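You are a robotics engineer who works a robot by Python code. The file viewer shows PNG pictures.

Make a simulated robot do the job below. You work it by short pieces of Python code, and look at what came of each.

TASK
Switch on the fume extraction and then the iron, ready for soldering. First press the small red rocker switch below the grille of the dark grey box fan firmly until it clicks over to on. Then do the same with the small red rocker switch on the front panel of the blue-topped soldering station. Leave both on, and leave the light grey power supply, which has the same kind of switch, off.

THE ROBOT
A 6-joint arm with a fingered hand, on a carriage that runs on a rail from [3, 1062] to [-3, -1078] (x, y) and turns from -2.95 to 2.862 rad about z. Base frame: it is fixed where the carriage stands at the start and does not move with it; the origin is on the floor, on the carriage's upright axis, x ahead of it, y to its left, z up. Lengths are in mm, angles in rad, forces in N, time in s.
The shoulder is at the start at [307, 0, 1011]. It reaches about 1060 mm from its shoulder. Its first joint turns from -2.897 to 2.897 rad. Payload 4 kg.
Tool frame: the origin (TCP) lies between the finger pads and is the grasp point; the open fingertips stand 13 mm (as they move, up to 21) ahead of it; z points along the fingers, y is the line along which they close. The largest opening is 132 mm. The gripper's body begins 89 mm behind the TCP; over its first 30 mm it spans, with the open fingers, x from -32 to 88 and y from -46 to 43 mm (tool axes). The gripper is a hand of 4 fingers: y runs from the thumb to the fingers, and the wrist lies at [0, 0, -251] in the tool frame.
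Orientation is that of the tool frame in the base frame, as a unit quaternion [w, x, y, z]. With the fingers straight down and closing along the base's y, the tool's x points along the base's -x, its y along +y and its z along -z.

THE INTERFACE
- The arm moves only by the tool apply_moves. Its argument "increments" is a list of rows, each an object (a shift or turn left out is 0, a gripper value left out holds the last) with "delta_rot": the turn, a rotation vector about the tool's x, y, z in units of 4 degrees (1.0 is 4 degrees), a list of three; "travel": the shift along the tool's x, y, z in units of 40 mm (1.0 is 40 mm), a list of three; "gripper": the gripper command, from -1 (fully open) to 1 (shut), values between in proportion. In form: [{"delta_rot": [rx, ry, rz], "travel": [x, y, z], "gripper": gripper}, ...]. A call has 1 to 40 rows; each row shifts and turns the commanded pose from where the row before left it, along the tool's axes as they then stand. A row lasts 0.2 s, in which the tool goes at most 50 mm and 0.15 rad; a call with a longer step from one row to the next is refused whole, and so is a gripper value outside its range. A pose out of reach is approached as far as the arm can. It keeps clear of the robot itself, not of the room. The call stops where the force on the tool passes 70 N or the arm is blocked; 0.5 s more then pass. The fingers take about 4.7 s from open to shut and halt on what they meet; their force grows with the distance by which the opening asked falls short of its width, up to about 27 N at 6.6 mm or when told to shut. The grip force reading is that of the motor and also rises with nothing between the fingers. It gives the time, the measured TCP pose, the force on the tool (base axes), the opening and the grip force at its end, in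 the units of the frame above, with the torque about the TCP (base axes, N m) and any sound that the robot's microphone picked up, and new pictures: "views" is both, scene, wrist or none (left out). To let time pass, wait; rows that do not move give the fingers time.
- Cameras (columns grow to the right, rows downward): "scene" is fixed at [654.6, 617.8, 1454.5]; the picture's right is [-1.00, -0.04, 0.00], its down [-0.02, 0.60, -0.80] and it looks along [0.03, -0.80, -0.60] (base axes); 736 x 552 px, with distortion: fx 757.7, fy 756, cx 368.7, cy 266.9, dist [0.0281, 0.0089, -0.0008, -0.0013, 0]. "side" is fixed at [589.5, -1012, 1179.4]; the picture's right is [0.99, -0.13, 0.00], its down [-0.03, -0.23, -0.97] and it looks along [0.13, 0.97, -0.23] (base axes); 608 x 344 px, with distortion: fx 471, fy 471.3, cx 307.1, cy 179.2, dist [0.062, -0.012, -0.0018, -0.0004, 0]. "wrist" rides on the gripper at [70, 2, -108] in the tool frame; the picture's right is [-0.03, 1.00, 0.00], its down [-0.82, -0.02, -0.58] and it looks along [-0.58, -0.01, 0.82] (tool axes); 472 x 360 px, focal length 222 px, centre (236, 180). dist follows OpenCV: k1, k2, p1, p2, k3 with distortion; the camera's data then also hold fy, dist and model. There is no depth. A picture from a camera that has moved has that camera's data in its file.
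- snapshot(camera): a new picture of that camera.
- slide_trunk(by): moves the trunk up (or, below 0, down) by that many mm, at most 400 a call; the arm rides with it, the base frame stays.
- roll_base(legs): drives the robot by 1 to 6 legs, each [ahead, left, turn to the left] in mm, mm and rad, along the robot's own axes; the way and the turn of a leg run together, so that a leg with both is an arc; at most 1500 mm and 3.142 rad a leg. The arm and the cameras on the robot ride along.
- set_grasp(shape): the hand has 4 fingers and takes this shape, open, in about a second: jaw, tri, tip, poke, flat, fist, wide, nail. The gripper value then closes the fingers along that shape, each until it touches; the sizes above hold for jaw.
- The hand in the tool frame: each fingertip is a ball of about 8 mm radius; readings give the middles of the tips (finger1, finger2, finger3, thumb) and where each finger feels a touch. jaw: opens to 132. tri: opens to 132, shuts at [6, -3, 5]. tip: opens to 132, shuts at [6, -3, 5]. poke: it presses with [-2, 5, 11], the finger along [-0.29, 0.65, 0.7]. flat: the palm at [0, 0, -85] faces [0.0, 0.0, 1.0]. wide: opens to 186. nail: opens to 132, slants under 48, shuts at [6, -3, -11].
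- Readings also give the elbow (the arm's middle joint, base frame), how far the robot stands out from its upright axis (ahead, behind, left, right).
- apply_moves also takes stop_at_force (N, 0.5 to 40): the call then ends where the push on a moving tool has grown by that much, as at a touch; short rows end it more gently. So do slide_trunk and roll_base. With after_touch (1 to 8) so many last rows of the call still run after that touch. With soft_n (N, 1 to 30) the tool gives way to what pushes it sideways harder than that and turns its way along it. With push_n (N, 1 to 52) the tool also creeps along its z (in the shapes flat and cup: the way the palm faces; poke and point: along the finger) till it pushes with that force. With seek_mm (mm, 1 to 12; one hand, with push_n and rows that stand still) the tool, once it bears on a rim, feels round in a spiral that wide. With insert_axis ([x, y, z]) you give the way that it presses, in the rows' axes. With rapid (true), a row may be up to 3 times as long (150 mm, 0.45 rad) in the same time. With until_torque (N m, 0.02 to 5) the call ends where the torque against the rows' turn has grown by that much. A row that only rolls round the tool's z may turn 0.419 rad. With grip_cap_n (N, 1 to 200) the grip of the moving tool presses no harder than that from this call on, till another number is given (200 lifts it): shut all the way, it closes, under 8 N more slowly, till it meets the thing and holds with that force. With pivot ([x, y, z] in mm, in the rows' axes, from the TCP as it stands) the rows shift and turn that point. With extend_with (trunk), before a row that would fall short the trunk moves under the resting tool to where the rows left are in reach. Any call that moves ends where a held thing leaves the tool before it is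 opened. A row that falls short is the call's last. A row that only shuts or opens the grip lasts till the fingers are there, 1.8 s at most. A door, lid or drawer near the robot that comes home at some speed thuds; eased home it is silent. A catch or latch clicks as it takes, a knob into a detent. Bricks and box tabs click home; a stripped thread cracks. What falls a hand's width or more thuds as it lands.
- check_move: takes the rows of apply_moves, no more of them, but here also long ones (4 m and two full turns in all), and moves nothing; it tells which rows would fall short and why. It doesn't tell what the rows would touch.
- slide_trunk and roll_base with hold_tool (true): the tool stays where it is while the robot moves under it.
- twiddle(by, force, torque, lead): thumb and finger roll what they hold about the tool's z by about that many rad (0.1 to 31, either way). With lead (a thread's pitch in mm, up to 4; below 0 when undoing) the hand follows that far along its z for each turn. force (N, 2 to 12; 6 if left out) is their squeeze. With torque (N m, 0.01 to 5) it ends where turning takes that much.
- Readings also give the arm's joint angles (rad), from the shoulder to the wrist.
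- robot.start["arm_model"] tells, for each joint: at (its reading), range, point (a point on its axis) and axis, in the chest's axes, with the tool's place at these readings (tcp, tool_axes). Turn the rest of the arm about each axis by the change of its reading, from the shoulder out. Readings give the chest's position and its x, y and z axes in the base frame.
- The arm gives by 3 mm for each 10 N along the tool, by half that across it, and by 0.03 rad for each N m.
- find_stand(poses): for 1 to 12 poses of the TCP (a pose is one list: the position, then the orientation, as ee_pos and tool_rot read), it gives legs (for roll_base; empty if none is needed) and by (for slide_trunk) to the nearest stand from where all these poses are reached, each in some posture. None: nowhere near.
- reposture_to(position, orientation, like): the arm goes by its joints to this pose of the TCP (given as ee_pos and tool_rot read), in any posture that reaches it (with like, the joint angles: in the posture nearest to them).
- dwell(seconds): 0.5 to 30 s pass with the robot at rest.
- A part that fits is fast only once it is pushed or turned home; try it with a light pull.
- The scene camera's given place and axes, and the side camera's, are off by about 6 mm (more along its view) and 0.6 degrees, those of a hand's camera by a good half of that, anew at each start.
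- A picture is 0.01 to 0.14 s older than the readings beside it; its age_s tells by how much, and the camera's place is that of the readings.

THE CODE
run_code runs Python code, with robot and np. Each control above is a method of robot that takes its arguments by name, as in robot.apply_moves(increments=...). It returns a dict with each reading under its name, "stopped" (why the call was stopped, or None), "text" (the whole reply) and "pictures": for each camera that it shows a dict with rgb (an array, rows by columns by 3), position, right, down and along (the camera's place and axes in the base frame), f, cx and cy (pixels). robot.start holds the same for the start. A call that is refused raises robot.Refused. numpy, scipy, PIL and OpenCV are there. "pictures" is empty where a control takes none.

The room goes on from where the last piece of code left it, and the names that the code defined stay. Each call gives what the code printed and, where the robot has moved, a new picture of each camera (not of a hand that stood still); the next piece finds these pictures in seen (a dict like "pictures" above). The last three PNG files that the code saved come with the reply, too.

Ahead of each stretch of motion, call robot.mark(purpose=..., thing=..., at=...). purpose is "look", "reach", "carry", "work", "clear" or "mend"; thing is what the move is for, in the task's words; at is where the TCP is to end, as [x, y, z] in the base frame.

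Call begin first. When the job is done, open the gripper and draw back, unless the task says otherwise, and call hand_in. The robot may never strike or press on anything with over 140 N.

Request:
begin()

```text
The code runs in /workdir/runs/start0.
clock: 0.0
ee_pos: [693.4, 280.0, 1051.7]
tool_rot: [0.0, 0.0, 1.0, 0.0]
contact_force: [0.0, 0.3, 0.7]
ft_torque: [-0.01, -0.01, 0.0]
opening: 131.9
grasp_force: 0.0
shape: jaw
fingertips: [[17.3, 73.8, 5.4], [-17.6, 74.2, 5.2], [-17.7, -73.6, 5.2], [17.6, -74.1, 4.5]]
joint angles: [-0.627, 0.187, 0.0, 1.803, 0.0, 1.152, -0.944]
elbow: [403.1, 69.9, 1419.6]
trunk travel left (down, up): [-325.0, 303.0]
robot x, y, heading: [-1.4, -5.0, 0.002]
stands out: [753.0, 300.0, 1293.0, 1308.0]
chest position: [306.9, 0.3, 1010.4]
chest axes: [[1.0, 0.0, 0.0], [0.0, 1.0, 0.0], [0.0, 0.0, 1.0]]
at 0 s; pictures: scene, wrist, side
```

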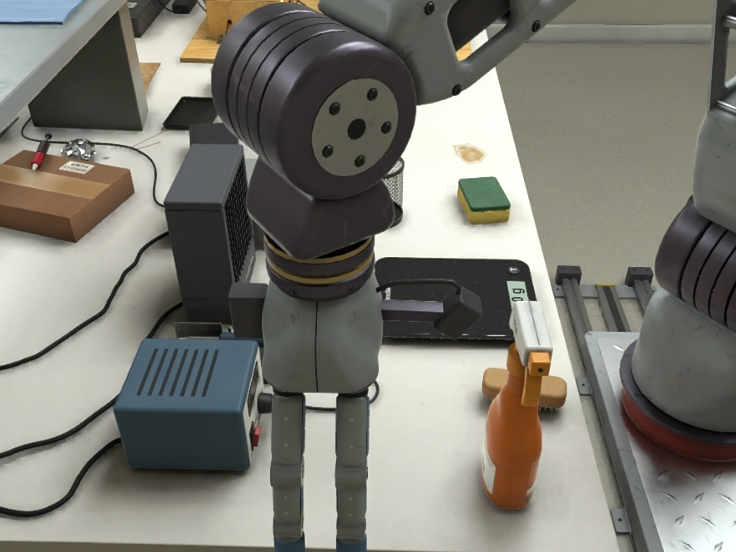

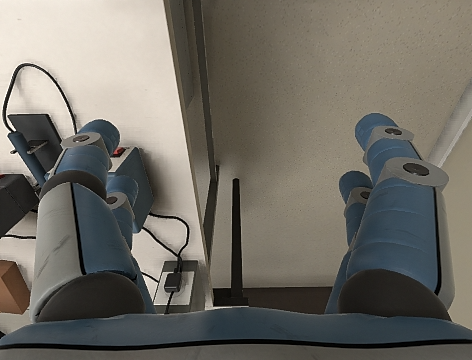

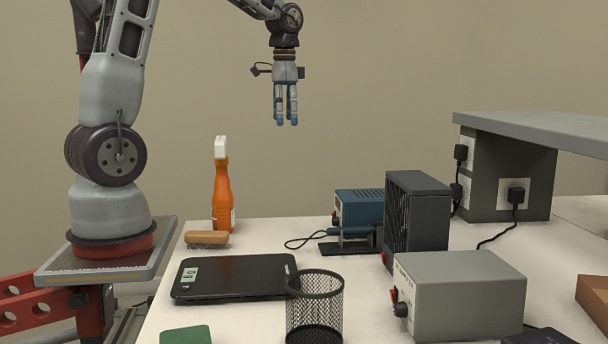

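```python
from PIL import Image
import cv2
S=robot.start
print({k:v for k,v in S.items() if k not in('pictures',)})
for k,p in S['pictures'].items():
    print(k,{a:b for a,b in p.items() if a!='rgb'})
def crop(p,box,s,name):
    im=Image.fromarray(p['rgb'] if isinstance(p,dict) else p).crop(box)
    im=im.resize((im.width*s,im.height*s),Image.BICUBIC); im.save(name)
crop(S['pictures']['scene'],(100,110,400,500),3,'a.png')
crop(S['pictures']['side'],(270,150,540,344),5,'b.png')
crop(S['pictures']['wrist'],(0,60,230,330),4,'c.png')
```

```text
{'stopped': None, 'text': 'clock: 0.0\nee_pos: [693.4, 280.0, 1051.7]\ntool_rot: [0.0, 0.0, 1.0, 0.0]\ncontact_force: [0.0, 0.3, 0.7]\nft_torque: [-0.01, -0.01, 0.0]\nopening: 131.9\ngrasp_force: 0.0\nshape: jaw\nfingertips: [[17.3, 73.8, 5.4], [-17.6, 74.2, 5.2], [-17.7, -73.6, 5.2], [17.6, -74.1, 4.5]]\njoint angles: [-0.627, 0.187, 0.0, 1.803, 0.0, 1.152, -0.944]\nelbow: [403.1, 69.9, 1419.6]\ntrunk travel left (down, up): [-325.0, 303.0]\nrobot x, y, heading: [-1.4, -5.0, 0.002]\nstands out: [753.0, 300.0, 1293.0, 1308.0]\nchest position: [306.9, 0.3, 1010.4]\nchest axes: [[1.0, 0.0, 0.0], [0.0, 1.0, 0.0], [0.0, 0.0, 1.0]]', 'clock': 0.0, 'ee_pos': [693.4, 280.0, 1051.7], 'tool_rot': [0.0, 0.0, 1.0, 0.0], 'contact_force': [0.0, 0.3, 0.7], 'ft_torque': [-0.01, -0.01, 0.0], 'opening': 131.9, 'grasp_force': 0.0, 'shape': 'jaw', 'fingertips': [[17.3, 73.8, 5.4], [-17.6, 74.2, 5.2], [-17.7, -73.6, 5.2], [17.6, -74.1, 4.5]], 'joint angles': [-0.627, 0.187, 0.0, 1.803, 0.0, 1.152, -0.944], 'elbow': [403.1, 69.9, 1419.6], 'trunk travel left (down, up)': [-325.0, 303.0], 'robot x, y, heading': [-1.4, -5.0, 0.002], 'stands out': [753.0, 300.0, 1293.0, 1308.0], 'chest position': [306.9, 0.3, 1010.4], 'chest axes': [[1.0, 0.0, 0.0], [0.0,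 1.0, 0.0], [0.0, 0.0, 1.0]], 'arm_model': {'at': [-0.62692, 0.1871, 0.0, 1.8031, 0.0, 1.15157, -0.94387], 'range': [[-2.86234, 2.86234], [-1.46608, 2.05949], [0.0, 0.0], [0.03491, 2.56563], [-2.86234, 2.86234], [-2.00713, 2.00713], [-3.00197, 3.00197]], 'point': [[0.0, 0.0, -162.5], [0.0, 0.0, 0.0], [19.2, 13.9, 125.0], [95.7, 69.4, 409.2], [197.9, 143.4, 396.7], [387.0, 280.4, 292.6], [387.0, 280.4, 222.6]], 'axis': [[0.0, 0.0, -1.0], [-0.5867, 0.8098, 0.0], [0.0, 0.0, 0.0], [-0.5867, 0.8098, 0.0], [0.7396, 0.5359, -0.4072], [-0.5867, 0.8098, 0.0], [0.0, -0.0001, -1.0]], 'slides': [False, False, False, False, False, False, False], 'tcp': [387.0, 280.4, 41.3], 'tool_axes': [[-1.0, 0.0, 0.0], [0.0, 1.0, -0.0001], [0.0, -0.0001, -1.0]]}}
scene {'position': array([ 654.6,  617.8, 1454.5]), 'right': array([-0.9993, -0.0373,  0.    ]), 'down': array([-0.0223,  0.5955, -0.803 ]), 'along': array([ 0.03  , -0.8025, -0.5959]), 'f': 757.7, 'cx': 368.7, 'cy': 266.9, 'fy': 756.0, 'dist': array([ 0.0281,  0.0089, -0.0008, -0.0013,  0.    ]), 'model': 'radial', 'age_s': 0.029}
wrist {'position': array([ 623.2,  284.6, 1159.9]), 'right': array([0.0258, 0.9997, 0.0018]), 'down': array([ 0.8154, -0.0221,  0.5785]), 'along': array([ 0.5783, -0.0135, -0.8157]), 'f': 221.6, 'cx': 236.0, 'cy': 180.0, 'age_s': 0.035}
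side {'position': array([  589.5, -1012. ,  1179.4]), 'right': array([ 0.9917, -0.1286,  0.    ]), 'down': array([-0.0293, -0.2257, -0.9738]), 'along': array([ 0.1252,  0.9657, -0.2276]), 'f': 471.0, 'cx': 307.1, 'cy': 179.2, 'fy': 471.3, 'dist': array([ 0.062 , -0.012 , -0.0018, -0.0004,  0.    ]), 'model': 'radial', 'age_s': 0.047}
at 0 s; pictures: a.png, b.png, c.png
```

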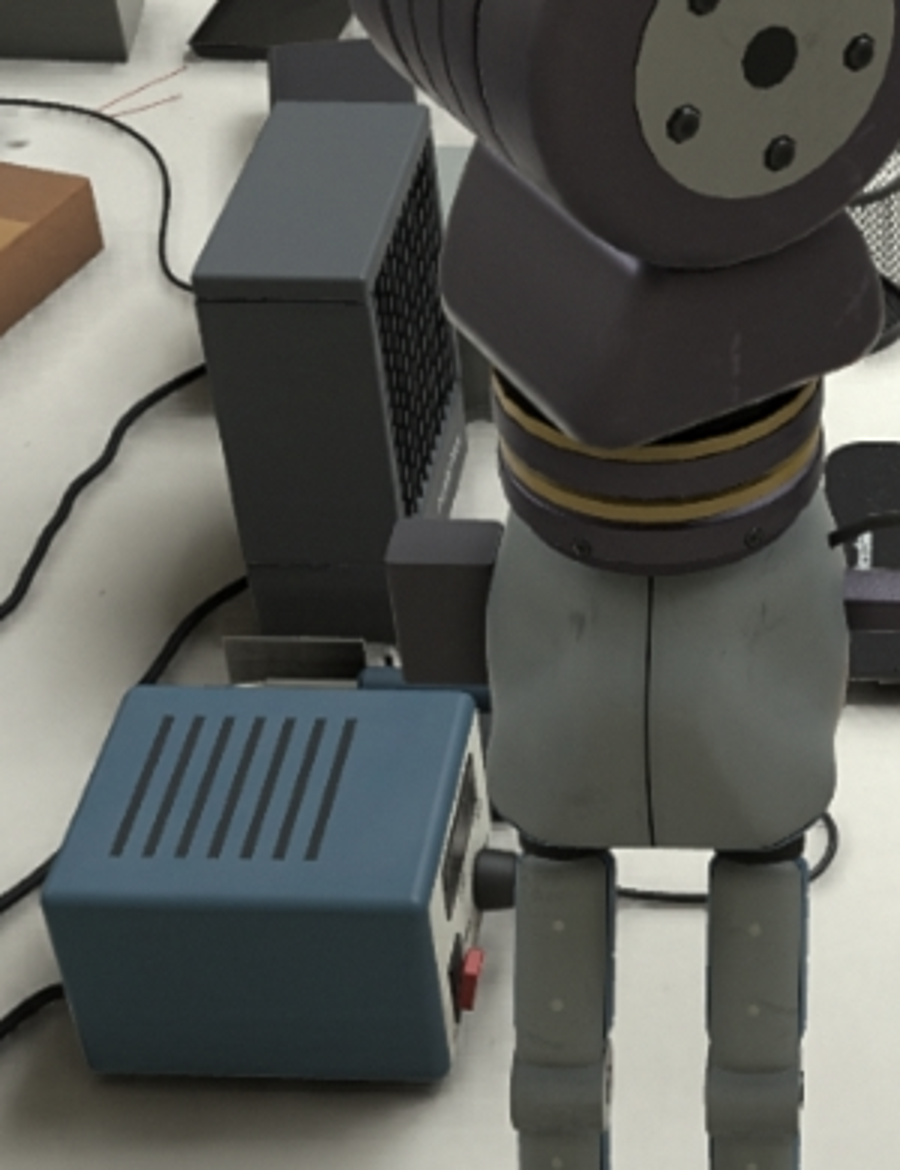

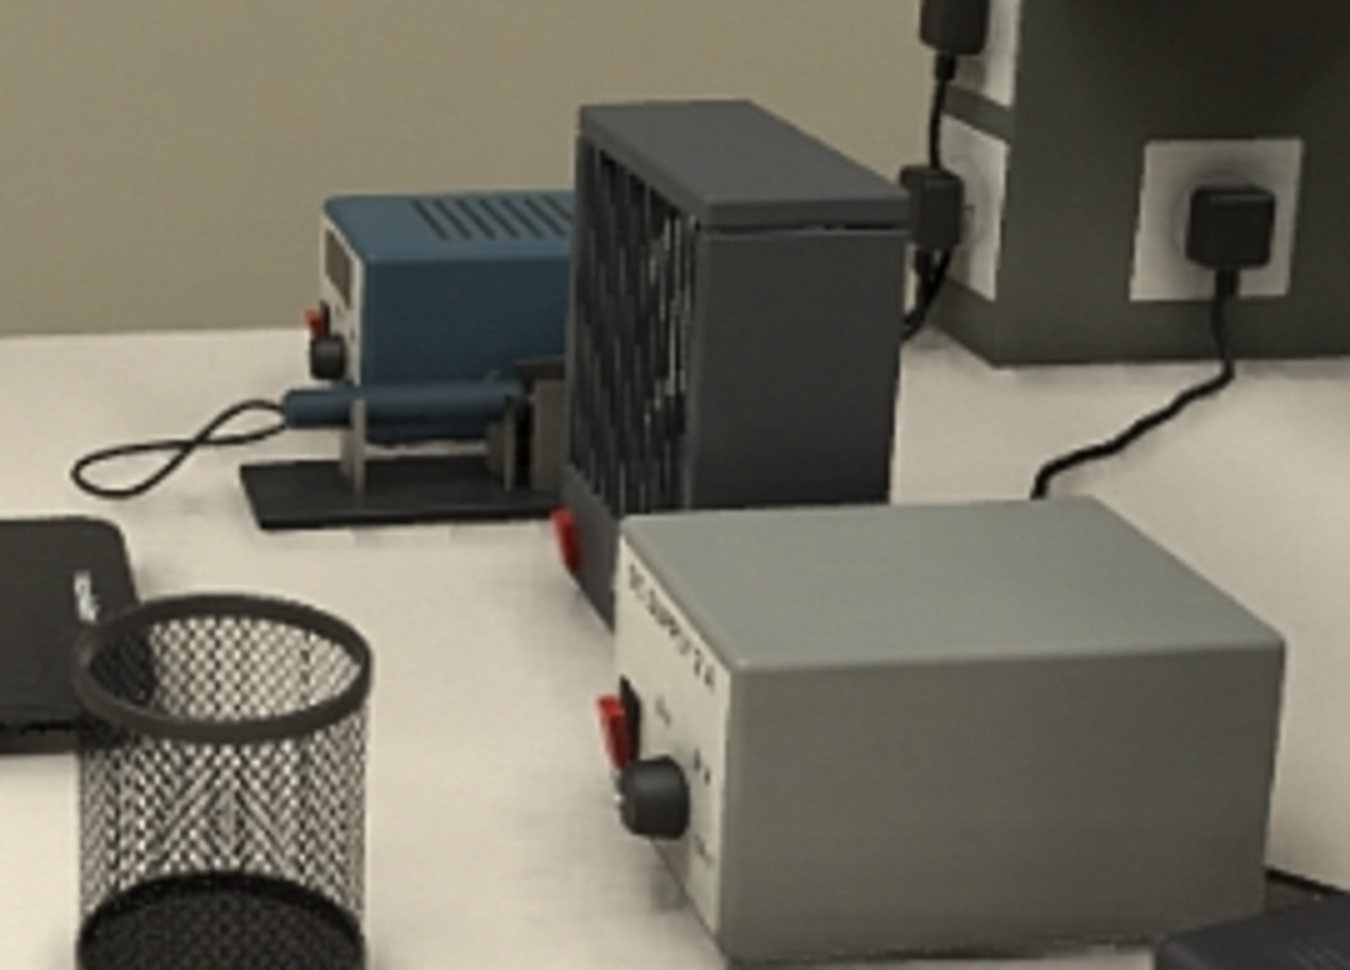

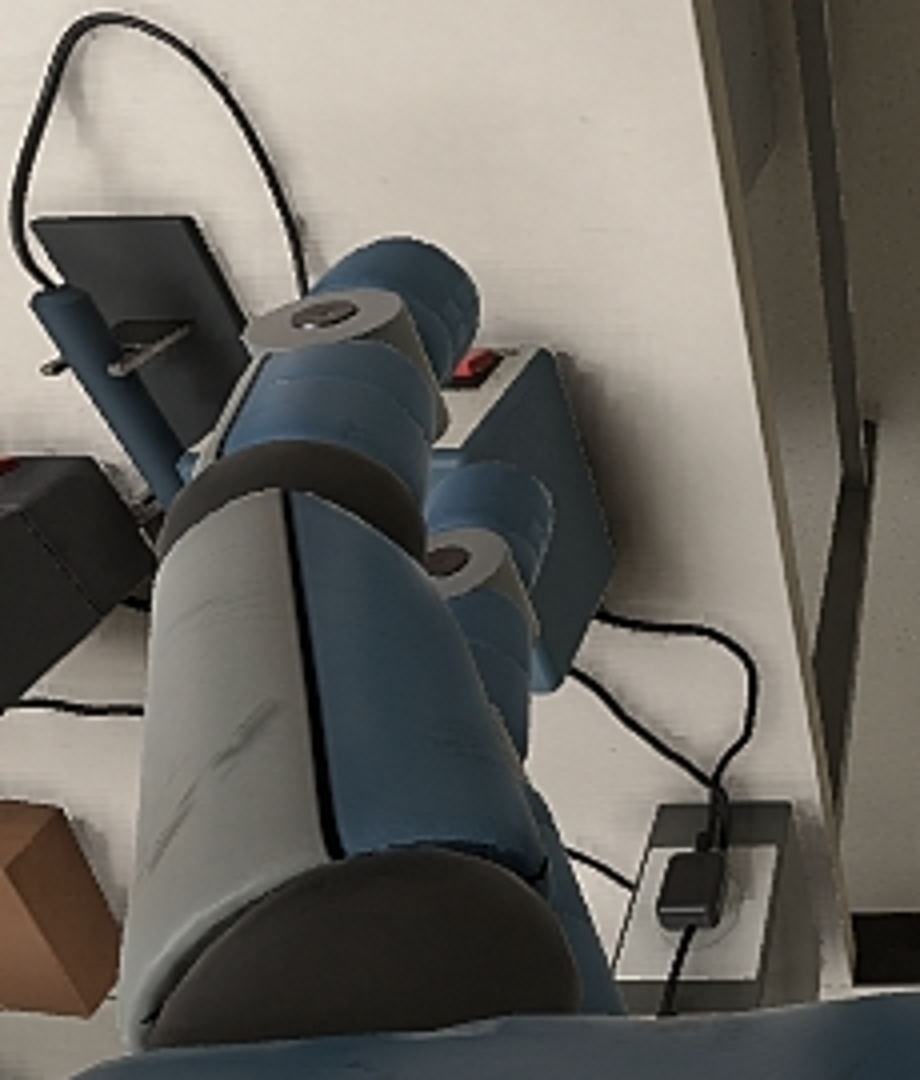

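```python
from scipy.spatial.transform import Rotation as Rot
def ray(p,uv):
    K=np.array([[p['f'],0,p['cx']],[0,p.get('fy',p['f']),p['cy']],[0,0,1.]])
    d=np.array(p.get('dist',np.zeros(5)),float)
    x=cv2.undistortPoints(np.array([[uv]],float),K,d)[0,0]
    r=x[0]*np.array(p['right'])+x[1]*np.array(p['down'])+np.array(p['along'])
    return np.array(p['position'],float),r/np.linalg.norm(r)
def proj(p,X):
    K=np.array([[p['f'],0,p['cx']],[0,p.get('fy',p['f']),p['cy']],[0,0,1.]])
    d=np.array(p.get('dist',np.zeros(5)),float)
    X=np.atleast_2d(np.array(X,float))-p['position']
    c=X@np.array([p['right'],p['down'],p['along']]).T
    return cv2.projectPoints(c,np.zeros(3),np.zeros(3),K,d)[0].reshape(-1,2).squeeze()
def tri(*obs):
    A=np.zeros((3,3));b=np.zeros(3);rs=[]
    for p,uv in obs:
        o,r=ray(p,uv);M=np.eye(3)-np.outer(r,r);A+=M;b+=M@o;rs.append((o,M))
    X=np.linalg.solve(A,b)
    return X.round(1),[round(float(np.linalg.norm(M@(X-o))),1) for o,M in rs]
def onp(p,uv,ax,v):
    o,r=ray(p,uv);return (o+r*(v-o[ax])/r[ax]).round(1)
P0=S['pictures'];sc,sd,wr=P0['scene'],P0['side'],P0['wrist']
A=lambda x,y:(100+(x+.5)/3-.5,110+(y+.5)/3-.5)
B=lambda x,y:(270+(x+.5)/5-.5,150+(y+.5)/5-.5)
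C=lambda x,y:((x+.5)/4-.5,60+(y+.5)/4-.5)
print('st switch',tri((sc,A(472,968)),(sd,B(315,318))), tri((sc,A(472,968)),(sd,B(315,318)),(wr,C(475,368))))
print('st top front +y',tri((sc,A(425,905)),(sd,B(327,203))))
print('st top front -y',tri((sc,A(472,695)),(sd,B(362,262))))
print('fan top front +y',tri((sc,A(368,282)),(sd,B(581,106))))
print('fan top front -y',tri((sc,A(428,105)),(sd,B(703,198))))
print('fan top back +y',tri((sc,A(194,278)),(sd,B(750,100))))
print('fan top back -y',tri((sc,A(278,102)),(sd,B(908,192))))
print('fan switch',tri((wr,C(5,465)),(sd,B(562,520))))
print('st bottom',tri((sc,A(445,1082)),(wr,C(550,350))))
print('stand corner',tri((sd,B(240,466)),(wr,C(192,217))),tri((sd,B(260,523)),(wr,C(33,220))))
print('iron end',tri((sd,B(286,408)),(wr,C(57,297))))
print('bottle top',tri((sd,(220,137)),(sc,(533,325))))
```

```text
st switch (array([793.8,  80.9, 833.8]), [0.7, 0.7]) (array([793.5,  83.3, 833.1]), [2.2, 1.4, 2.5])
st top front +y (array([802.3, 100. , 886.9]), [1.2, 1.2])
st top front -y (array([800.9,  -3.2, 886.5]), [0.9, 0.9])
fan top front +y (array([ 856.6, -136.1,  984. ]), [2.2, 2.2])
fan top front -y (array([ 856.3, -281.5,  984.7]), [0.4, 0.4])
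fan top back +y (array([ 924.9, -136.4,  984.2]), [2.2, 2.2])
fan top back -y (array([ 924.6, -284.3,  984.3]), [1.7, 1.7])
fan switch (array([ 847.3, -158.6,  820. ]), [3.5, 3.5])
st bottom (array([803. , 100.5, 795.6]), [0.2, 0.2])
stand corner (array([739.1, -27.6, 799.8]), [1.9, 1.9]) (array([738.1, -93.6, 799.6]), [1.3, 1.3])
iron end (array([754.9, -61.8, 838.8]), [0.7, 0.7])
bottle top (array([ 529.4,  114.3, 1022. ]), [1.3, 1.3])
at 0 s; pictures: none, as the robot has not moved
```

```python
def avg(cam,n=8):
    ps=[robot.snapshot(camera=cam)['pictures'][cam] for _ in range(n)]
    p=dict(ps[-1]);p['rgb']=np.mean([q['rgb'].astype(float) for q in ps],0).round().astype(np.uint8);return p
sd0=avg('side',6);sc0=avg('scene',6)
for n,uv in dict(scale1=(376,260),scale2=(527,260),scale3=(540,335),scale4=(380,338)).items(): print(n,onp(sc,uv,2,810))
for n,uv in dict(scale1=(182,257),scale2=(294,254),scale3=(300,292),scale4=(170,296)).items(): print(n,onp(sd,uv,2,810))
print('bottle',onp(sc,(508,490),2,792),onp(sd,(223,229),2,792))
print('brush',onp(sc,(523,385),2,820))
print('cup',onp(sd,(314,336),2,792),onp(sd,(315,283),1,-460))
print('ps',onp(sd,B(725,960),2,793), onp(sd,B(612,630),2,791))
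def tiles(items,name,s=12):
    ims=[]
    for p,box in items:
        im=Image.fromarray(p['rgb']).crop(box);ims.append(im.resize((im.width*s,im.height*s),Image.BICUBIC))
    W=sum(i.width for i in ims);H=max(i.height for i in ims);o=Image.new('RGB',(W,H));x=0
    for i in ims:o.paste(i,(x,0));x+=i.width
    o.save(name)
tiles([(sd0,(370,235,405,285)),(sd0,(320,190,355,240)),(sc0,(240,415,275,475))],'a.png')
```

```text
scale1 [ 677.1 -267.3  810. ]
scale2 [ 459.2 -275.4  810. ]
scale3 [ 463.8 -112.6  810. ]
scale4 [667.1 -99.3 810. ]
scale1 [454.6 -94.7 810. ]
scale2 [ 679.4 -109.4  810. ]
scale3 [ 672.4 -278.5  810. ]
scale4 [ 456.4 -263.1  810. ]
bottle [527.3 113.2 792. ] [525.6 119.5 792. ]
brush [499.  -13.1 820. ]
cup [ 681.1 -385.8  792. ] [ 671.3 -460.   912.6]
ps [ 823.6 -419.6  793. ] [ 860.5 -194.9  791. ]
at 0 s; pictures: a.png
```

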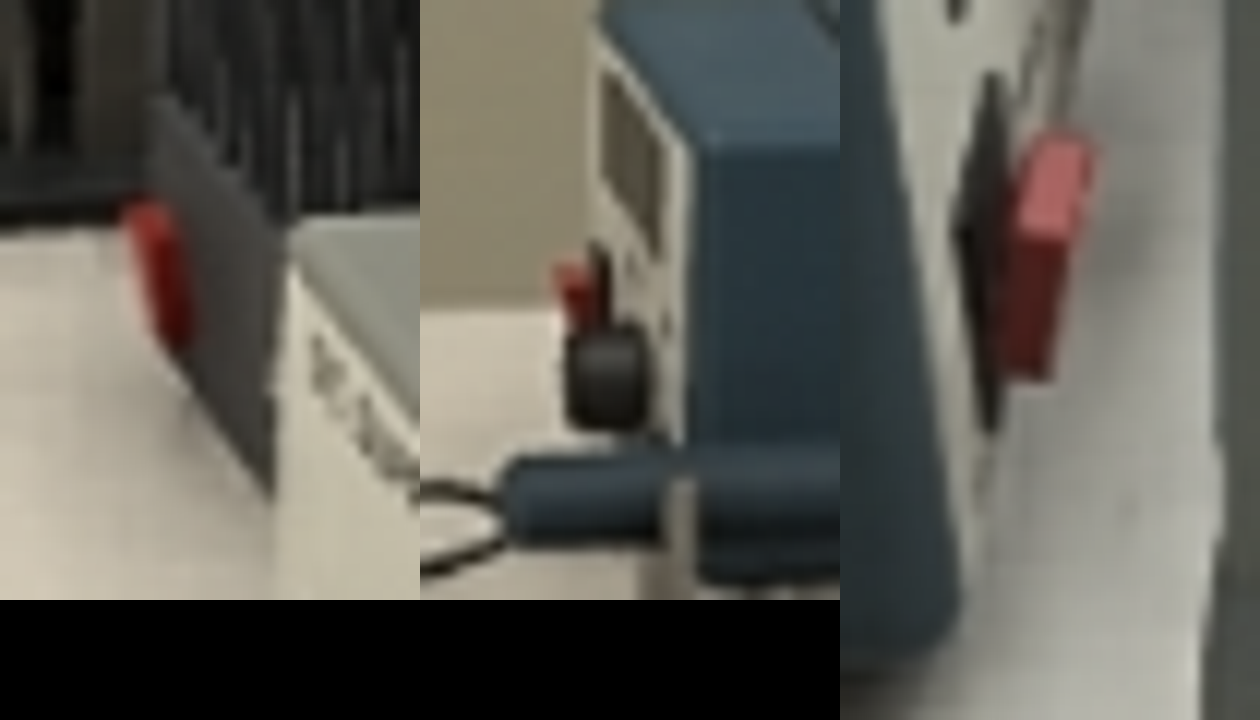

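```python
robot.mark(purpose="reach",thing="red rocker switch of the box fan",at=[790,-160,850])
r=robot.set_grasp(shape="poke");print(r['text'])
sd1=avg('side',4);sc1=avg('scene',2)
tiles([(sd1,(235,0,335,140))],'a.png',7)
```

```text
clock: 1.6
ee_pos: [693.4, 280.0, 1051.7]
tool_rot: [0.0, 0.0, 1.0, 0.0]
contact_force: [0.3, -0.9, 0.0]
ft_torque: [0.01, 0.05, 0.0]
opening: 0.0
grasp_force: 0.0
shape: poke
fingertips: [[17.6, 11.5, -28.2], [-18.2, 9.2, -30.7], [-17.4, -8.3, -31.3], [0.7, 1.1, 3.4]]
joint angles: [-0.627, 0.187, 0.0, 1.803, 0.0, 1.152, -0.944]
elbow: [403.1, 69.9, 1419.6]
trunk travel left (down, up): [-325.0, 303.0]
robot x, y, heading: [-1.4, -5.0, 0.002]
stands out: [753.0, 300.0, 1293.0, 1308.0]
chest position: [306.9, 0.3, 1010.4]
chest axes: [[1.0, 0.0, 0.0], [0.0, 1.0, 0.0], [0.0, 0.0, 1.0]]
at 2 s; pictures: scene, wrist, side, a.png
```

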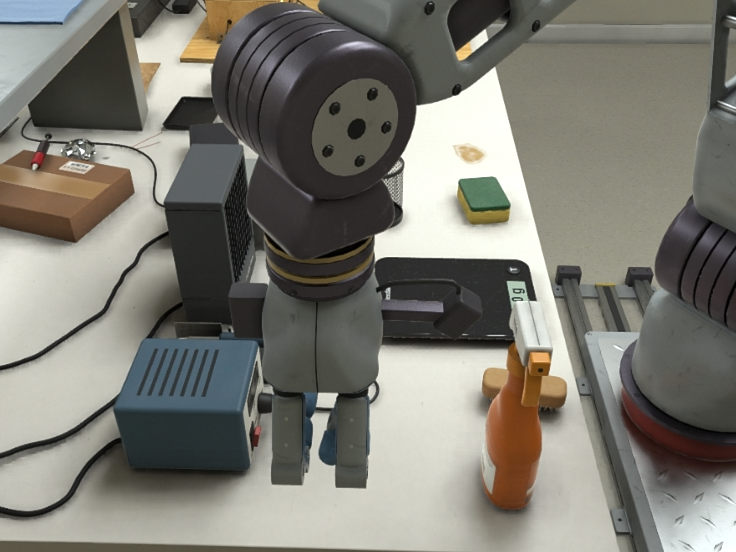

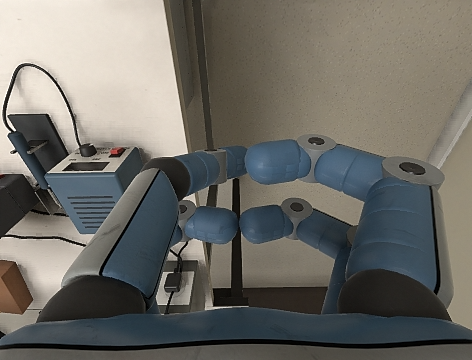

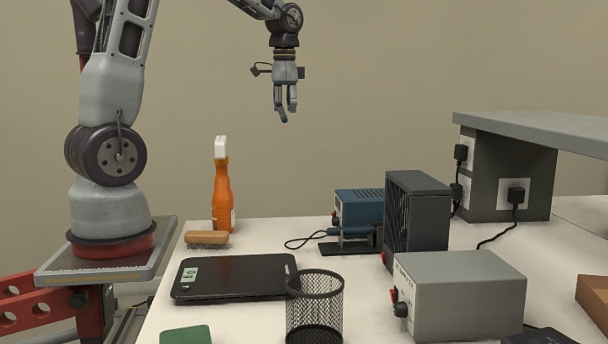

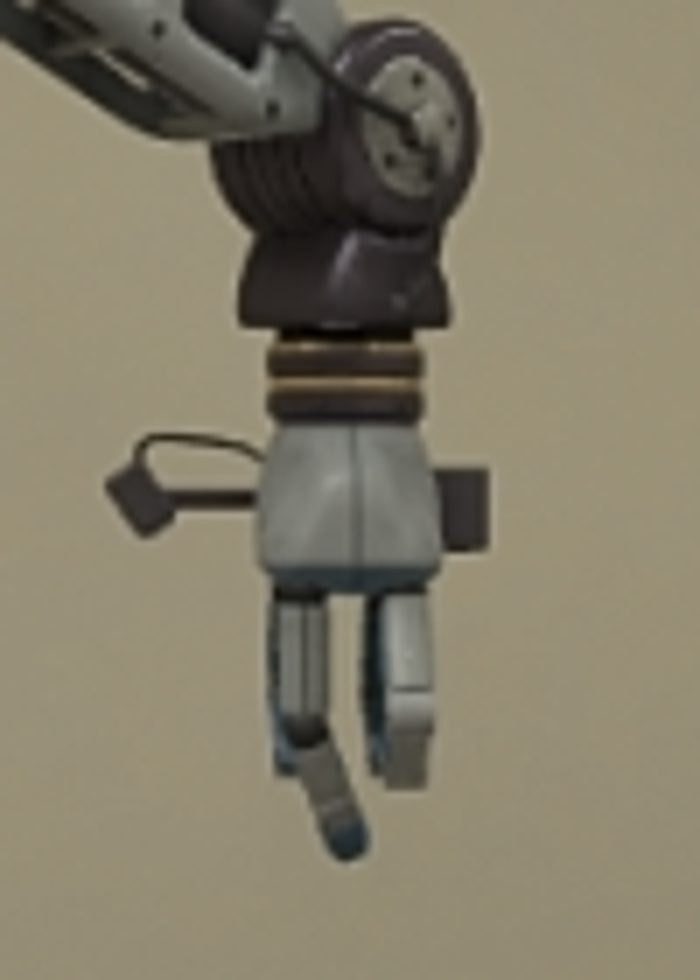

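```python
wr1=avg('wrist',6)
def Rq(q): return Rot.from_quat([q[1],q[2],q[3],q[0]]).as_matrix()
def qR(R): q=Rot.from_matrix(R).as_quat();return [q[3],q[0],q[1],q[2]]
R0=Rq(r['tool_rot']);p0=np.array(r['ee_pos'])
wt=dict(wr1);wt['position']=R0.T@(wr1['position']-p0)
for k in('right','down','along'):wt[k]=R0.T@wr1[k]
print({k:wt[k] for k in('position','right','down','along')})
for n,uv,x in [('f1 kn',(413,170),27),('f1 j2',(317,141),27),('f1 base',(400,315),27),('f2 j2',(296,206),-9),('f3 j2',(184,209),-9),('th kn',(165,180),18),('th j2',(218,165),8)]:
    print(n,onp(wt,uv,0,x))
print(proj(wt,[0.7,1.1,3.4]))
tiles([(wr1,(0,100,160,250))],'a.png',7)
tiles([(sc1,(160,290,300,480))],'b.png',6)
tiles([(sd0,(305,200,405,280))],'c.png',12)
```

```text
{'position': array([  70.2,    4.6, -108.2]), 'right': array([-0.0258,  0.9997, -0.0019]), 'down': array([-0.8153, -0.0221, -0.5786]), 'along': array([-0.5784, -0.0134,  0.8157])}
f1 kn [ 27.   65.  -43.6]
f1 j2 [ 27.   39.2 -19.1]
f1 base [ 27.   32.7 -90. ]
f2 j2 [ -9.   34.2 -21.3]
f3 j2 [ -9.  -24.7 -21.8]
th kn [ 18.  -26.  -33.5]
th j2 [ 8.  -6.5 -6.1]
[232.76255727 166.78098939]
at 2 s; pictures: a.png, b.png, c.png
```

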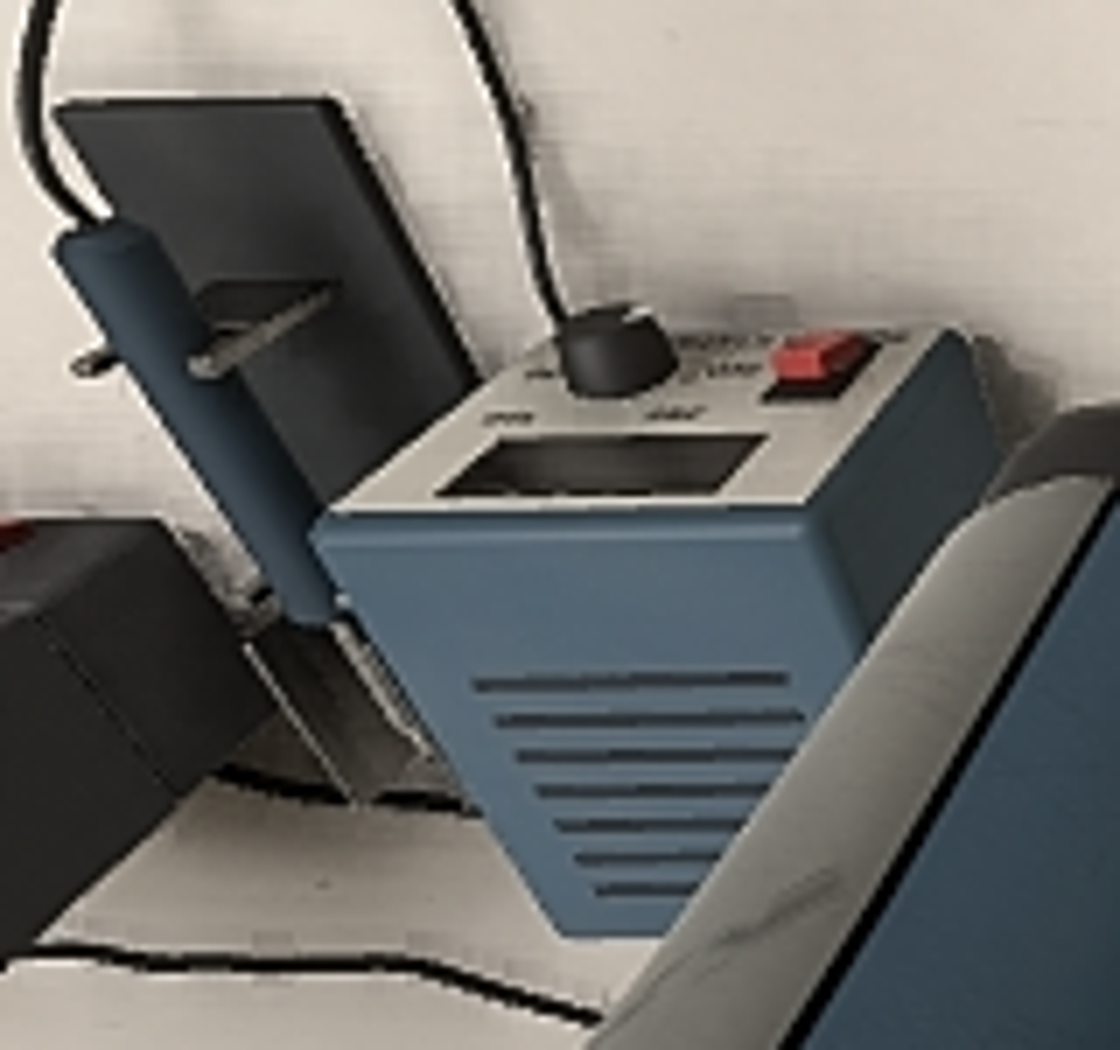

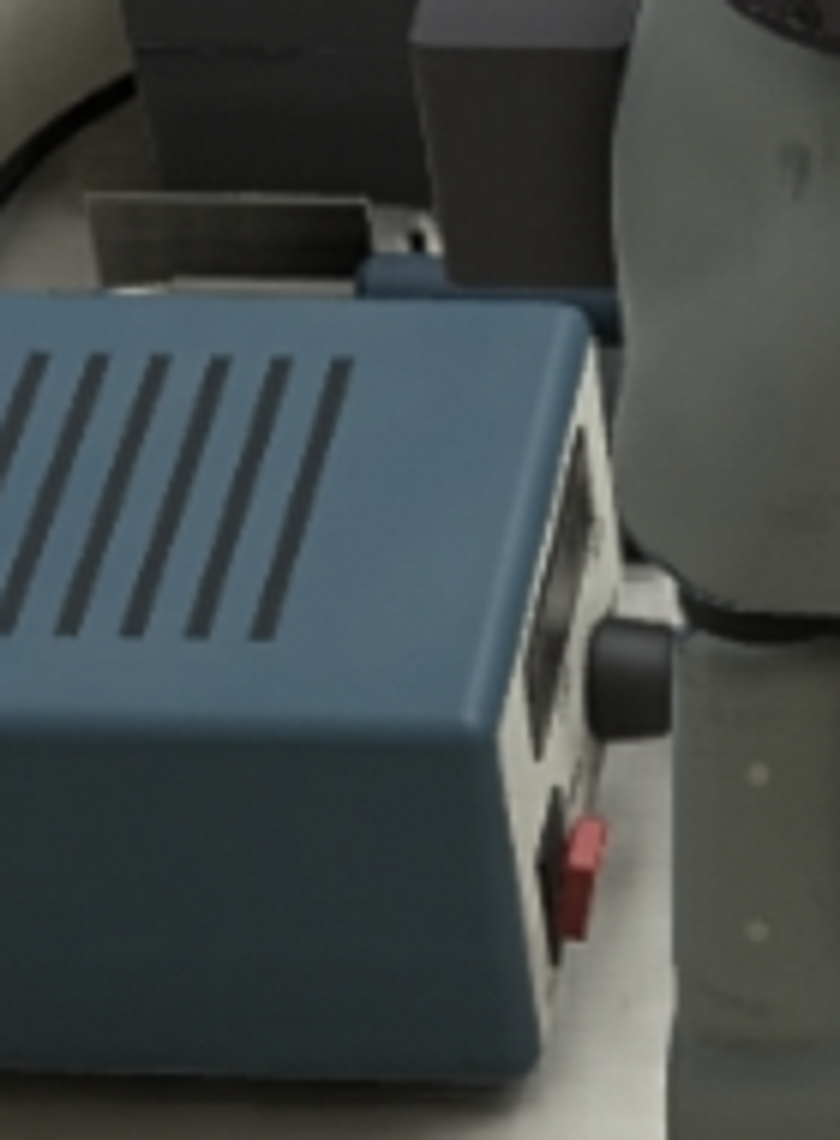

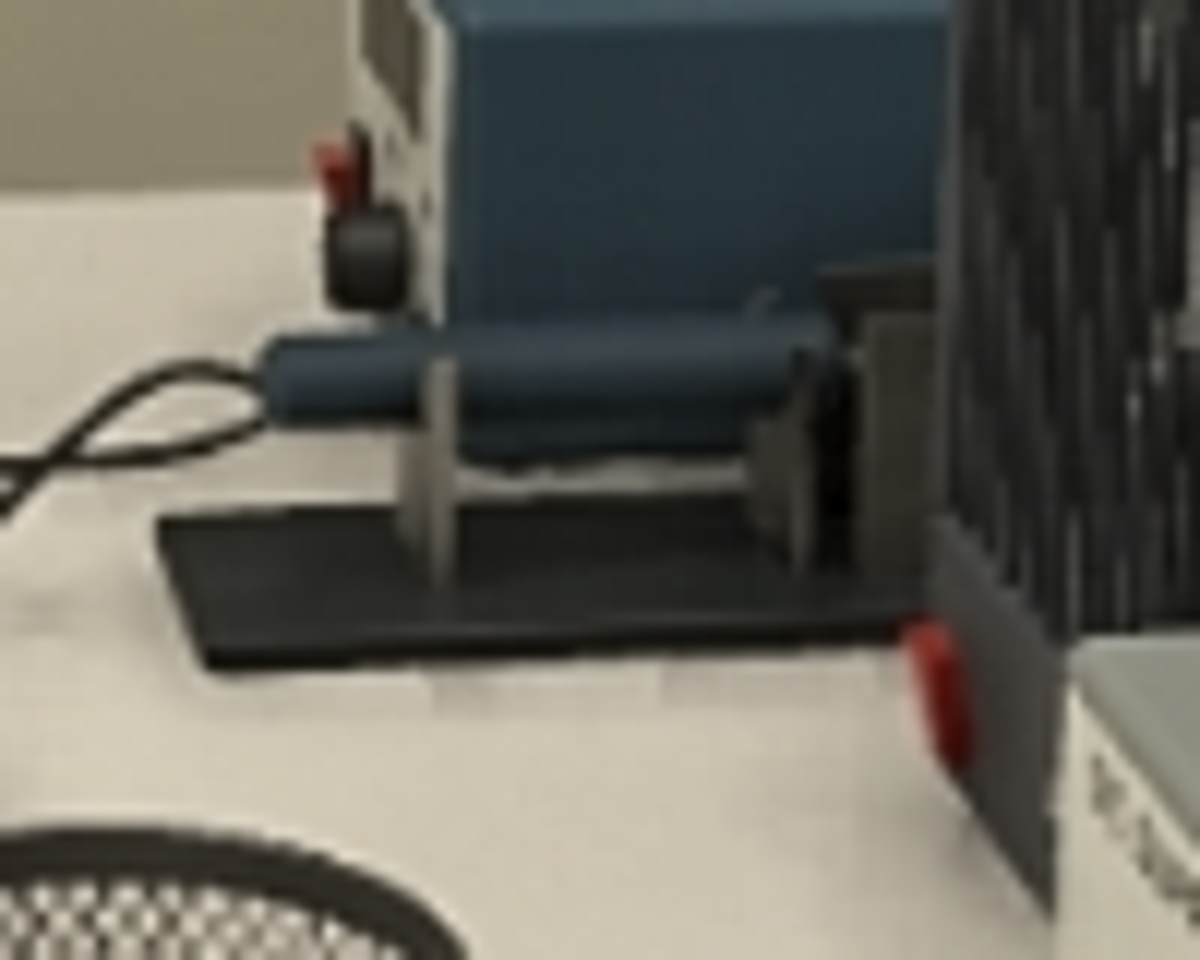

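```python
Wp=lambda x,y:((x+.5)/7-.5,100+(y+.5)/7-.5)
Sp=lambda x,y:(160+(x+.5)/6-.5,290+(y+.5)/6-.5)
Dp=lambda x,y:(305+(x+.5)/12-.5,200+(y+.5)/12-.5)
print('upright',tri((wr1,Wp(80,368)),(sd0,Dp(442,358))),tri((wr1,Wp(232,603)),(sd0,Dp(803,350))))
print('shield',tri((wr1,Wp(248,648)),(sd0,Dp(862,318)),(sc1,Sp(366,200))))
print('knob',tri((sd0,Dp(328,258)),(sc1,Sp(675,680))))
print('rocker top',tri((wr1,Wp(800,366)),(sd0,Dp(330,152)),(sc1,Sp(588,842))))
print('scale edge',onp(sd,(297,299),2,791),onp(sd,(297,291),1,-278))
print('head',onp(sc,(528,302),2,1022),onp(sc,(538,346),2,1022),onp(sc,(540,368),2,1008))
def sbox(P,lo,hi):
    lo=np.array(lo);hi=np.array(hi);q=np.abs(P-(lo+hi)/2)-(hi-lo)/2
    return np.linalg.norm(np.maximum(q,0),axis=-1)+np.minimum(q.max(-1),0)
def scyl(P,c,rad,z0,z1):
    q=np.stack([np.linalg.norm(P[...,:2]-c,axis=-1)-rad,np.abs(P[...,2]-(z0+z1)/2)-(z1-z0)/2],-1)
    return np.linalg.norm(np.maximum(q,0),axis=-1)+np.minimum(q.max(-1),0)
OB=dict(table=lambda P:P[...,2]-792,fan=lambda P:sbox(P,[856,-285,790],[926,-134,986]),
 station=lambda P:sbox(P,[800,-5,790],[930,103,889]),knob=lambda P:sbox(P,[785,18,810],[802,44,836]),
 stand=lambda P:sbox(P,[738,-95,790],[920,-26,801]),iron=lambda P:np.minimum(sbox(P,[725,-72,815],[860,-52,849]),sbox(P,[778,-82,790],[915,-42,853])),
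 cord=lambda P:sbox(P,[665,-70,790],[740,30,825]),scale=lambda P:sbox(P,[452,-280,790],[680,-97,813]),
 brush=lambda P:sbox(P,[450,-40,790],[548,15,832]),
 bottle=lambda P:np.minimum(np.minimum(scyl(P,[527,116],31,790,925),scyl(P,[527,116],18,790,990)),sbox(P,[513,85,965],[543,175,1026])),
 cup=lambda P:scyl(P,[678,-400],45,790,900),ps=lambda P:sbox(P,[805,-450,790],[980,-320,895]))
def seg(a,b,r0,r1,n=5): return [(*(np.array(a)*(1-t)+np.array(b)*t),r0*(1-t)+r1*t) for t in np.linspace(0,1,n)]
H=[];HN=[]
def add(n,l): H.extend(l);HN.extend([n]*len(l))
for n,x,s,j2,tp in[('f1',18,1,(34,-19.5),(11.5,-28)),('f2',-18,1,(30,-21),(9,-30.7)),('f3',-18,-1,(29.5,-21.5),(8.3,-31))]:
    for dx in(-3,3):
        add(n,seg([x+dx,s*28,-88],[x+dx,s*59,-44],11,10)+seg([x+dx,s*59,-44],[x+dx,s*j2[0],j2[1]],10,8.5)+seg([x+dx,s*j2[0],j2[1]],[x+dx/3,s*tp[0],tp[1]],8.5,8.5,3))
tipc=np.array([0.7,1.1,3.4]);fd=np.array([-.29,.65,.7])
add('th',seg([18,-28,-88],tipc-58*fd,12,11)+seg(tipc-58*fd,tipc-22*fd,11,9))
for y in(-14,14): add('cam',[(73,y,-111,17)])
add('cam',seg([30,0,-112],[70,0,-112],8,8,3)+seg([35,0,-130],[75,0,-135],4,4,3))
for x in(-18,18):
    for y in(-28,0,28): add('palm',seg([x,y,-100],[x*.7,y*.6,-130],19,19,2))
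for y in(-15,15): add('box',seg([-40,y,-103],[-40,y,-118],14,14,2))
add('wrist',[(0,0,-150,34),(0,0,-175,36),(0,0,-200,50),(0,0,-251,62)])
H=np.array(H);HN=np.array(HN)
def clear(R,ball,detail=False):
    P=(H[:,:3]-tipc)@R.T+ball;o={}
    for k,f in OB.items():
        d=f(P)-H[:,3];i=d.argmin();o[k]=(round(float(d[i]),1),str(HN[i]))
    return sorted(o.items(),key=lambda t:t[1][0])[:4] if detail else min(v[0] for v in o.values())
def ori(a,yaw,roll):
    return Rot.from_euler('z',yaw,degrees=True).as_matrix()@Rot.from_euler('y',-(90-a),degrees=True).as_matrix()@R0@Rot.from_euler('z',roll,degrees=True).as_matrix()
res={}
for nm,ball in(('fan',np.array([842,-159,818.])),('st',np.array([786.5,82,829.]))):
    L=[]
    for a in range(10,66,5):
        for yaw in range(-60,61,10):
            for roll in range(-180,180,15):
                R=ori(a,yaw,roll);c=min(clear(R,ball),clear(R,ball-[20,0,0]))
                L.append((c,a,yaw,roll,round(float(R[0]@fd),2)))
    res[nm]=L
    for th in(0.1,0.45,0.6,0.75,0.9):
        print(nm,'align>',th)
        for l in sorted([l for l in L if l[4]>th],reverse=True)[:4]: print('  ',l,clear(ori(*l[1:4]),ball,True))
```

```text
upright (array([783. , -77.1, 846.6]), [1.4, 1.4]) (array([848.8, -79.5, 846.4]), [0.5, 0.5])
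shield (array([860.1, -76.5, 850.6]), [1.6, 0.8, 1.6])
knob (array([784.1,  34.4, 829.4]), [0.1, 0.1])
rocker top (array([792.1,  80.1, 836.3]), [1.3, 1.0, 0.3])
scale edge [ 668.6 -266.1  791. ] [ 667.4 -278.   811.9]
head [ 530.9   83.2 1022. ] [ 530.3  141.6 1022. ] [ 528.4  153.4 1008. ]
fan align> 0.1
   (9.3, 40, 10, -165, 0.34) [('fan', (9.3, 'f1')), ('iron', (11.2, 'f3')), ('table', (11.4, 'f2')), ('stand', (30.1, 'f3'))]
   (9.3, 30, 10, -180, 0.57) [('fan', (9.3, 'f1')), ('table', (10.9, 'f2')), ('stand', (15.9, 'f3')), ('iron', (16.3, 'f3'))]
   (8.5, 45, 10, -150, 0.16) [('fan', (8.5, 'th')), ('iron', (10.5, 'f3')), ('table', (11.2, 'f2')), ('stand', (35.9, 'f3'))]
   (8.2, 35, 10, -165, 0.41) [('table', (8.2, 'f2')), ('fan', (11.3, 'f1')), ('iron', (11.6, 'f3')), ('stand', (27.7, 'f3'))]
fan align> 0.45
   (9.3, 30, 10, -180, 0.57) [('fan', (9.3, 'f1')), ('table', (10.9, 'f2')), ('stand', (15.9, 'f3')), ('iron', (16.3, 'f3'))]
   (8.1, 35, 0, 165, 0.51) [('table', (8.1, 'f3')), ('fan', (8.1, 'f1')), ('stand', (8.4, 'f3')), ('iron', (13.0, 'f3'))]
   (8.1, 25, 10, -180, 0.62) [('table', (8.1, 'f2')), ('fan', (11.8, 'f1')), ('stand', (12.2, 'f3')), ('iron', (16.4, 'f3'))]
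   (7.8, 45, 0, 0, 0.7) [('fan', (7.8, 'f3')), ('iron', (9.1, 'f1')), ('table', (19.3, 'f1')), ('stand', (23.9, 'f1'))]
fan align> 0.6
   (8.1, 25, 10, -180, 0.62) [('table', (8.1, 'f2')), ('fan', (11.8, 'f1')), ('stand', (12.2, 'f3')), ('iron', (16.4, 'f3'))]
   (7.8, 45, 0, 0, 0.7) [('fan', (7.8, 'f3')), ('iron', (9.1, 'f1')), ('table', (19.3, 'f1')), ('stand', (23.9, 'f1'))]
   (7.8, 40, 20, 30, 0.71) [('fan', (7.8, 'f2')), ('table', (15.5, 'th')), ('iron', (20.5, 'f1')), ('scale', (21.4, 'cam'))]
   (7.5, 40, 0, 0, 0.72) [('iron', (9.1, 'f1')), ('fan', (10.6, 'f3')), ('table', (16.7, 'f1')), ('scale', (19.2, 'cam'))]
fan align> 0.75
   (5.8, 40, 0, 15, 0.82) [('iron', (5.8, 'f1')), ('fan', (5.9, 'f2')), ('scale', (17.8, 'cam')), ('table', (19.3, 'th'))]
   (5.3, 40, 10, 30, 0.82) [('fan', (5.3, 'f2')), ('iron', (13.0, 'f1')), ('table', (15.5, 'th')), ('scale', (19.9, 'cam'))]
   (5.0, 35, 0, 45, 0.95) [('fan', (5.0, 'f2')), ('table', (6.7, 'th')), ('iron', (9.8, 'cam')), ('cord', (20.6, 'cam'))]
   (4.7, 35, 0, 60, 0.98) [('table', (4.7, 'th')), ('fan', (4.9, 'f2')), ('iron', (5.8, 'cam')), ('cord', (21.6, 'cam'))]
fan align> 0.9
   (5.0, 35, 0, 45, 0.95) [('fan', (5.0, 'f2')), ('table', (6.7, 'th')), ('iron', (9.8, 'cam')), ('cord', (20.6, 'cam'))]
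   (4.7, 35, 0, 60, 0.98) [('table', (4.7, 'th')), ('fan', (4.9, 'f2')), ('iron', (5.8, 'cam')), ('cord', (21.6, 'cam'))]
   (4.2, 35, 10, 60, 0.95) [('fan', (4.2, 'f2')), ('table', (4.7, 'th')), ('iron', (23.3, 'cam')), ('scale', (27.3, 'cam'))]
   (2.8, 40, 0, 30, 0.91) [('fan', (2.8, 'f2')), ('iron', (7.2, 'f1')), ('table', (15.5, 'th')), ('scale', (21.4, 'cam'))]
st align> 0.1
   (9.4, 30, -40, -30, 0.89) [('station', (9.4, 'f2')), ('table', (10.4, 'f1')), ('bottle', (27.1, 'wrist')), ('knob', (29.7, 'th'))]
   (8.4, 35, -40, -45, 0.75) [('station', (8.4, 'f3')), ('table', (8.9, 'f1')), ('knob', (27.7, 'th')), ('bottle', (31.4, 'wrist'))]
   (7.6, 35, -50, -45, 0.78) [('station', (7.6, 'f2')), ('table', (8.9, 'f1')), ('knob', (30.6, 'th')), ('cord', (47.8, 'th'))]
   (7.4, 35, -40, -30, 0.86) [('station', (7.4, 'f2')), ('table', (13.8, 'f1')), ('knob', (29.0, 'th')), ('bottle', (31.0, 'wrist'))]
st align> 0.45
   (9.4, 30, -40, -30, 0.89) [('station', (9.4, 'f2')), ('table', (10.4, 'f1')), ('bottle', (27.1, 'wrist')), ('knob', (29.7, 'th'))]
   (8.4, 35, -40, -45, 0.75) [('station', (8.4, 'f3')), ('table', (8.9, 'f1')), ('knob', (27.7, 'th')), ('bottle', (31.4, 'wrist'))]
   (7.6, 35, -50, -45, 0.78) [('station', (7.6, 'f2')), ('table', (8.9, 'f1')), ('knob', (30.6, 'th')), ('cord', (47.8, 'th'))]
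   (7.4, 35, -40, -30, 0.86) [('station', (7.4, 'f2')), ('table', (13.8, 'f1')), ('knob', (29.0, 'th')), ('bottle', (31.0, 'wrist'))]
st align> 0.6
   (9.4, 30, -40, -30, 0.89) [('station', (9.4, 'f2')), ('table', (10.4, 'f1')), ('bottle', (27.1, 'wrist')), ('knob', (29.7, 'th'))]
   (8.4, 35, -40, -45, 0.75) [('station', (8.4, 'f3')), ('table', (8.9, 'f1')), ('knob', (27.7, 'th')), ('bottle', (31.4, 'wrist'))]
   (7.6, 35, -50, -45, 0.78) [('station', (7.6, 'f2')), ('table', (8.9, 'f1')), ('knob', (30.6, 'th')), ('cord', (47.8, 'th'))]
   (7.4, 35, -40, -30, 0.86) [('station', (7.4, 'f2')), ('table', (13.8, 'f1')), ('knob', (29.0, 'th')), ('bottle', (31.0, 'wrist'))]
st align> 0.75
   (9.4, 30, -40, -30, 0.89) [('station', (9.4, 'f2')), ('table', (10.4, 'f1')), ('bottle', (27.1, 'wrist')), ('knob', (29.7, 'th'))]
   (7.6, 35, -50, -45, 0.78) [('station', (7.6, 'f2')), ('table', (8.9, 'f1')), ('knob', (30.6, 'th')), ('cord', (47.8, 'th'))]
   (7.4, 35, -40, -30, 0.86) [('station', (7.4, 'f2')), ('table', (13.8, 'f1')), ('knob', (29.0, 'th')), ('bottle', (31.0, 'wrist'))]
   (5.7, 30, -40, -15, 0.96) [('station', (5.7, 'f2')), ('table', (13.8, 'cam')), ('bottle', (26.8, 'wrist')), ('knob', (31.6, 'th'))]
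st align> 0.9
   (5.7, 30, -40, -15, 0.96) [('station', (5.7, 'f2')), ('table', (13.8, 'cam')), ('bottle', (26.8, 'wrist')), ('knob', (31.6, 'th'))]
   (5.3, 30, -50, -30, 0.91) [('station', (5.3, 'f2')), ('table', (10.4, 'f1')), ('knob', (32.9, 'th')), ('cord', (46.1, 'th'))]
   (4.9, 25, -40, -30, 0.92) [('table', (4.9, 'f1')), ('station', (11.2, 'f2')), ('bottle', (28.5, 'wrist')), ('knob', (30.3, 'th'))]
   (4.9, 25, -50, -30, 0.93) [('table', (4.9, 'f1')), ('station', (7.1, 'f2')), ('knob', (33.6, 'th')), ('cord', (46.2, 'th'))]
at 2 s; pictures: none, as the robot has not moved
```

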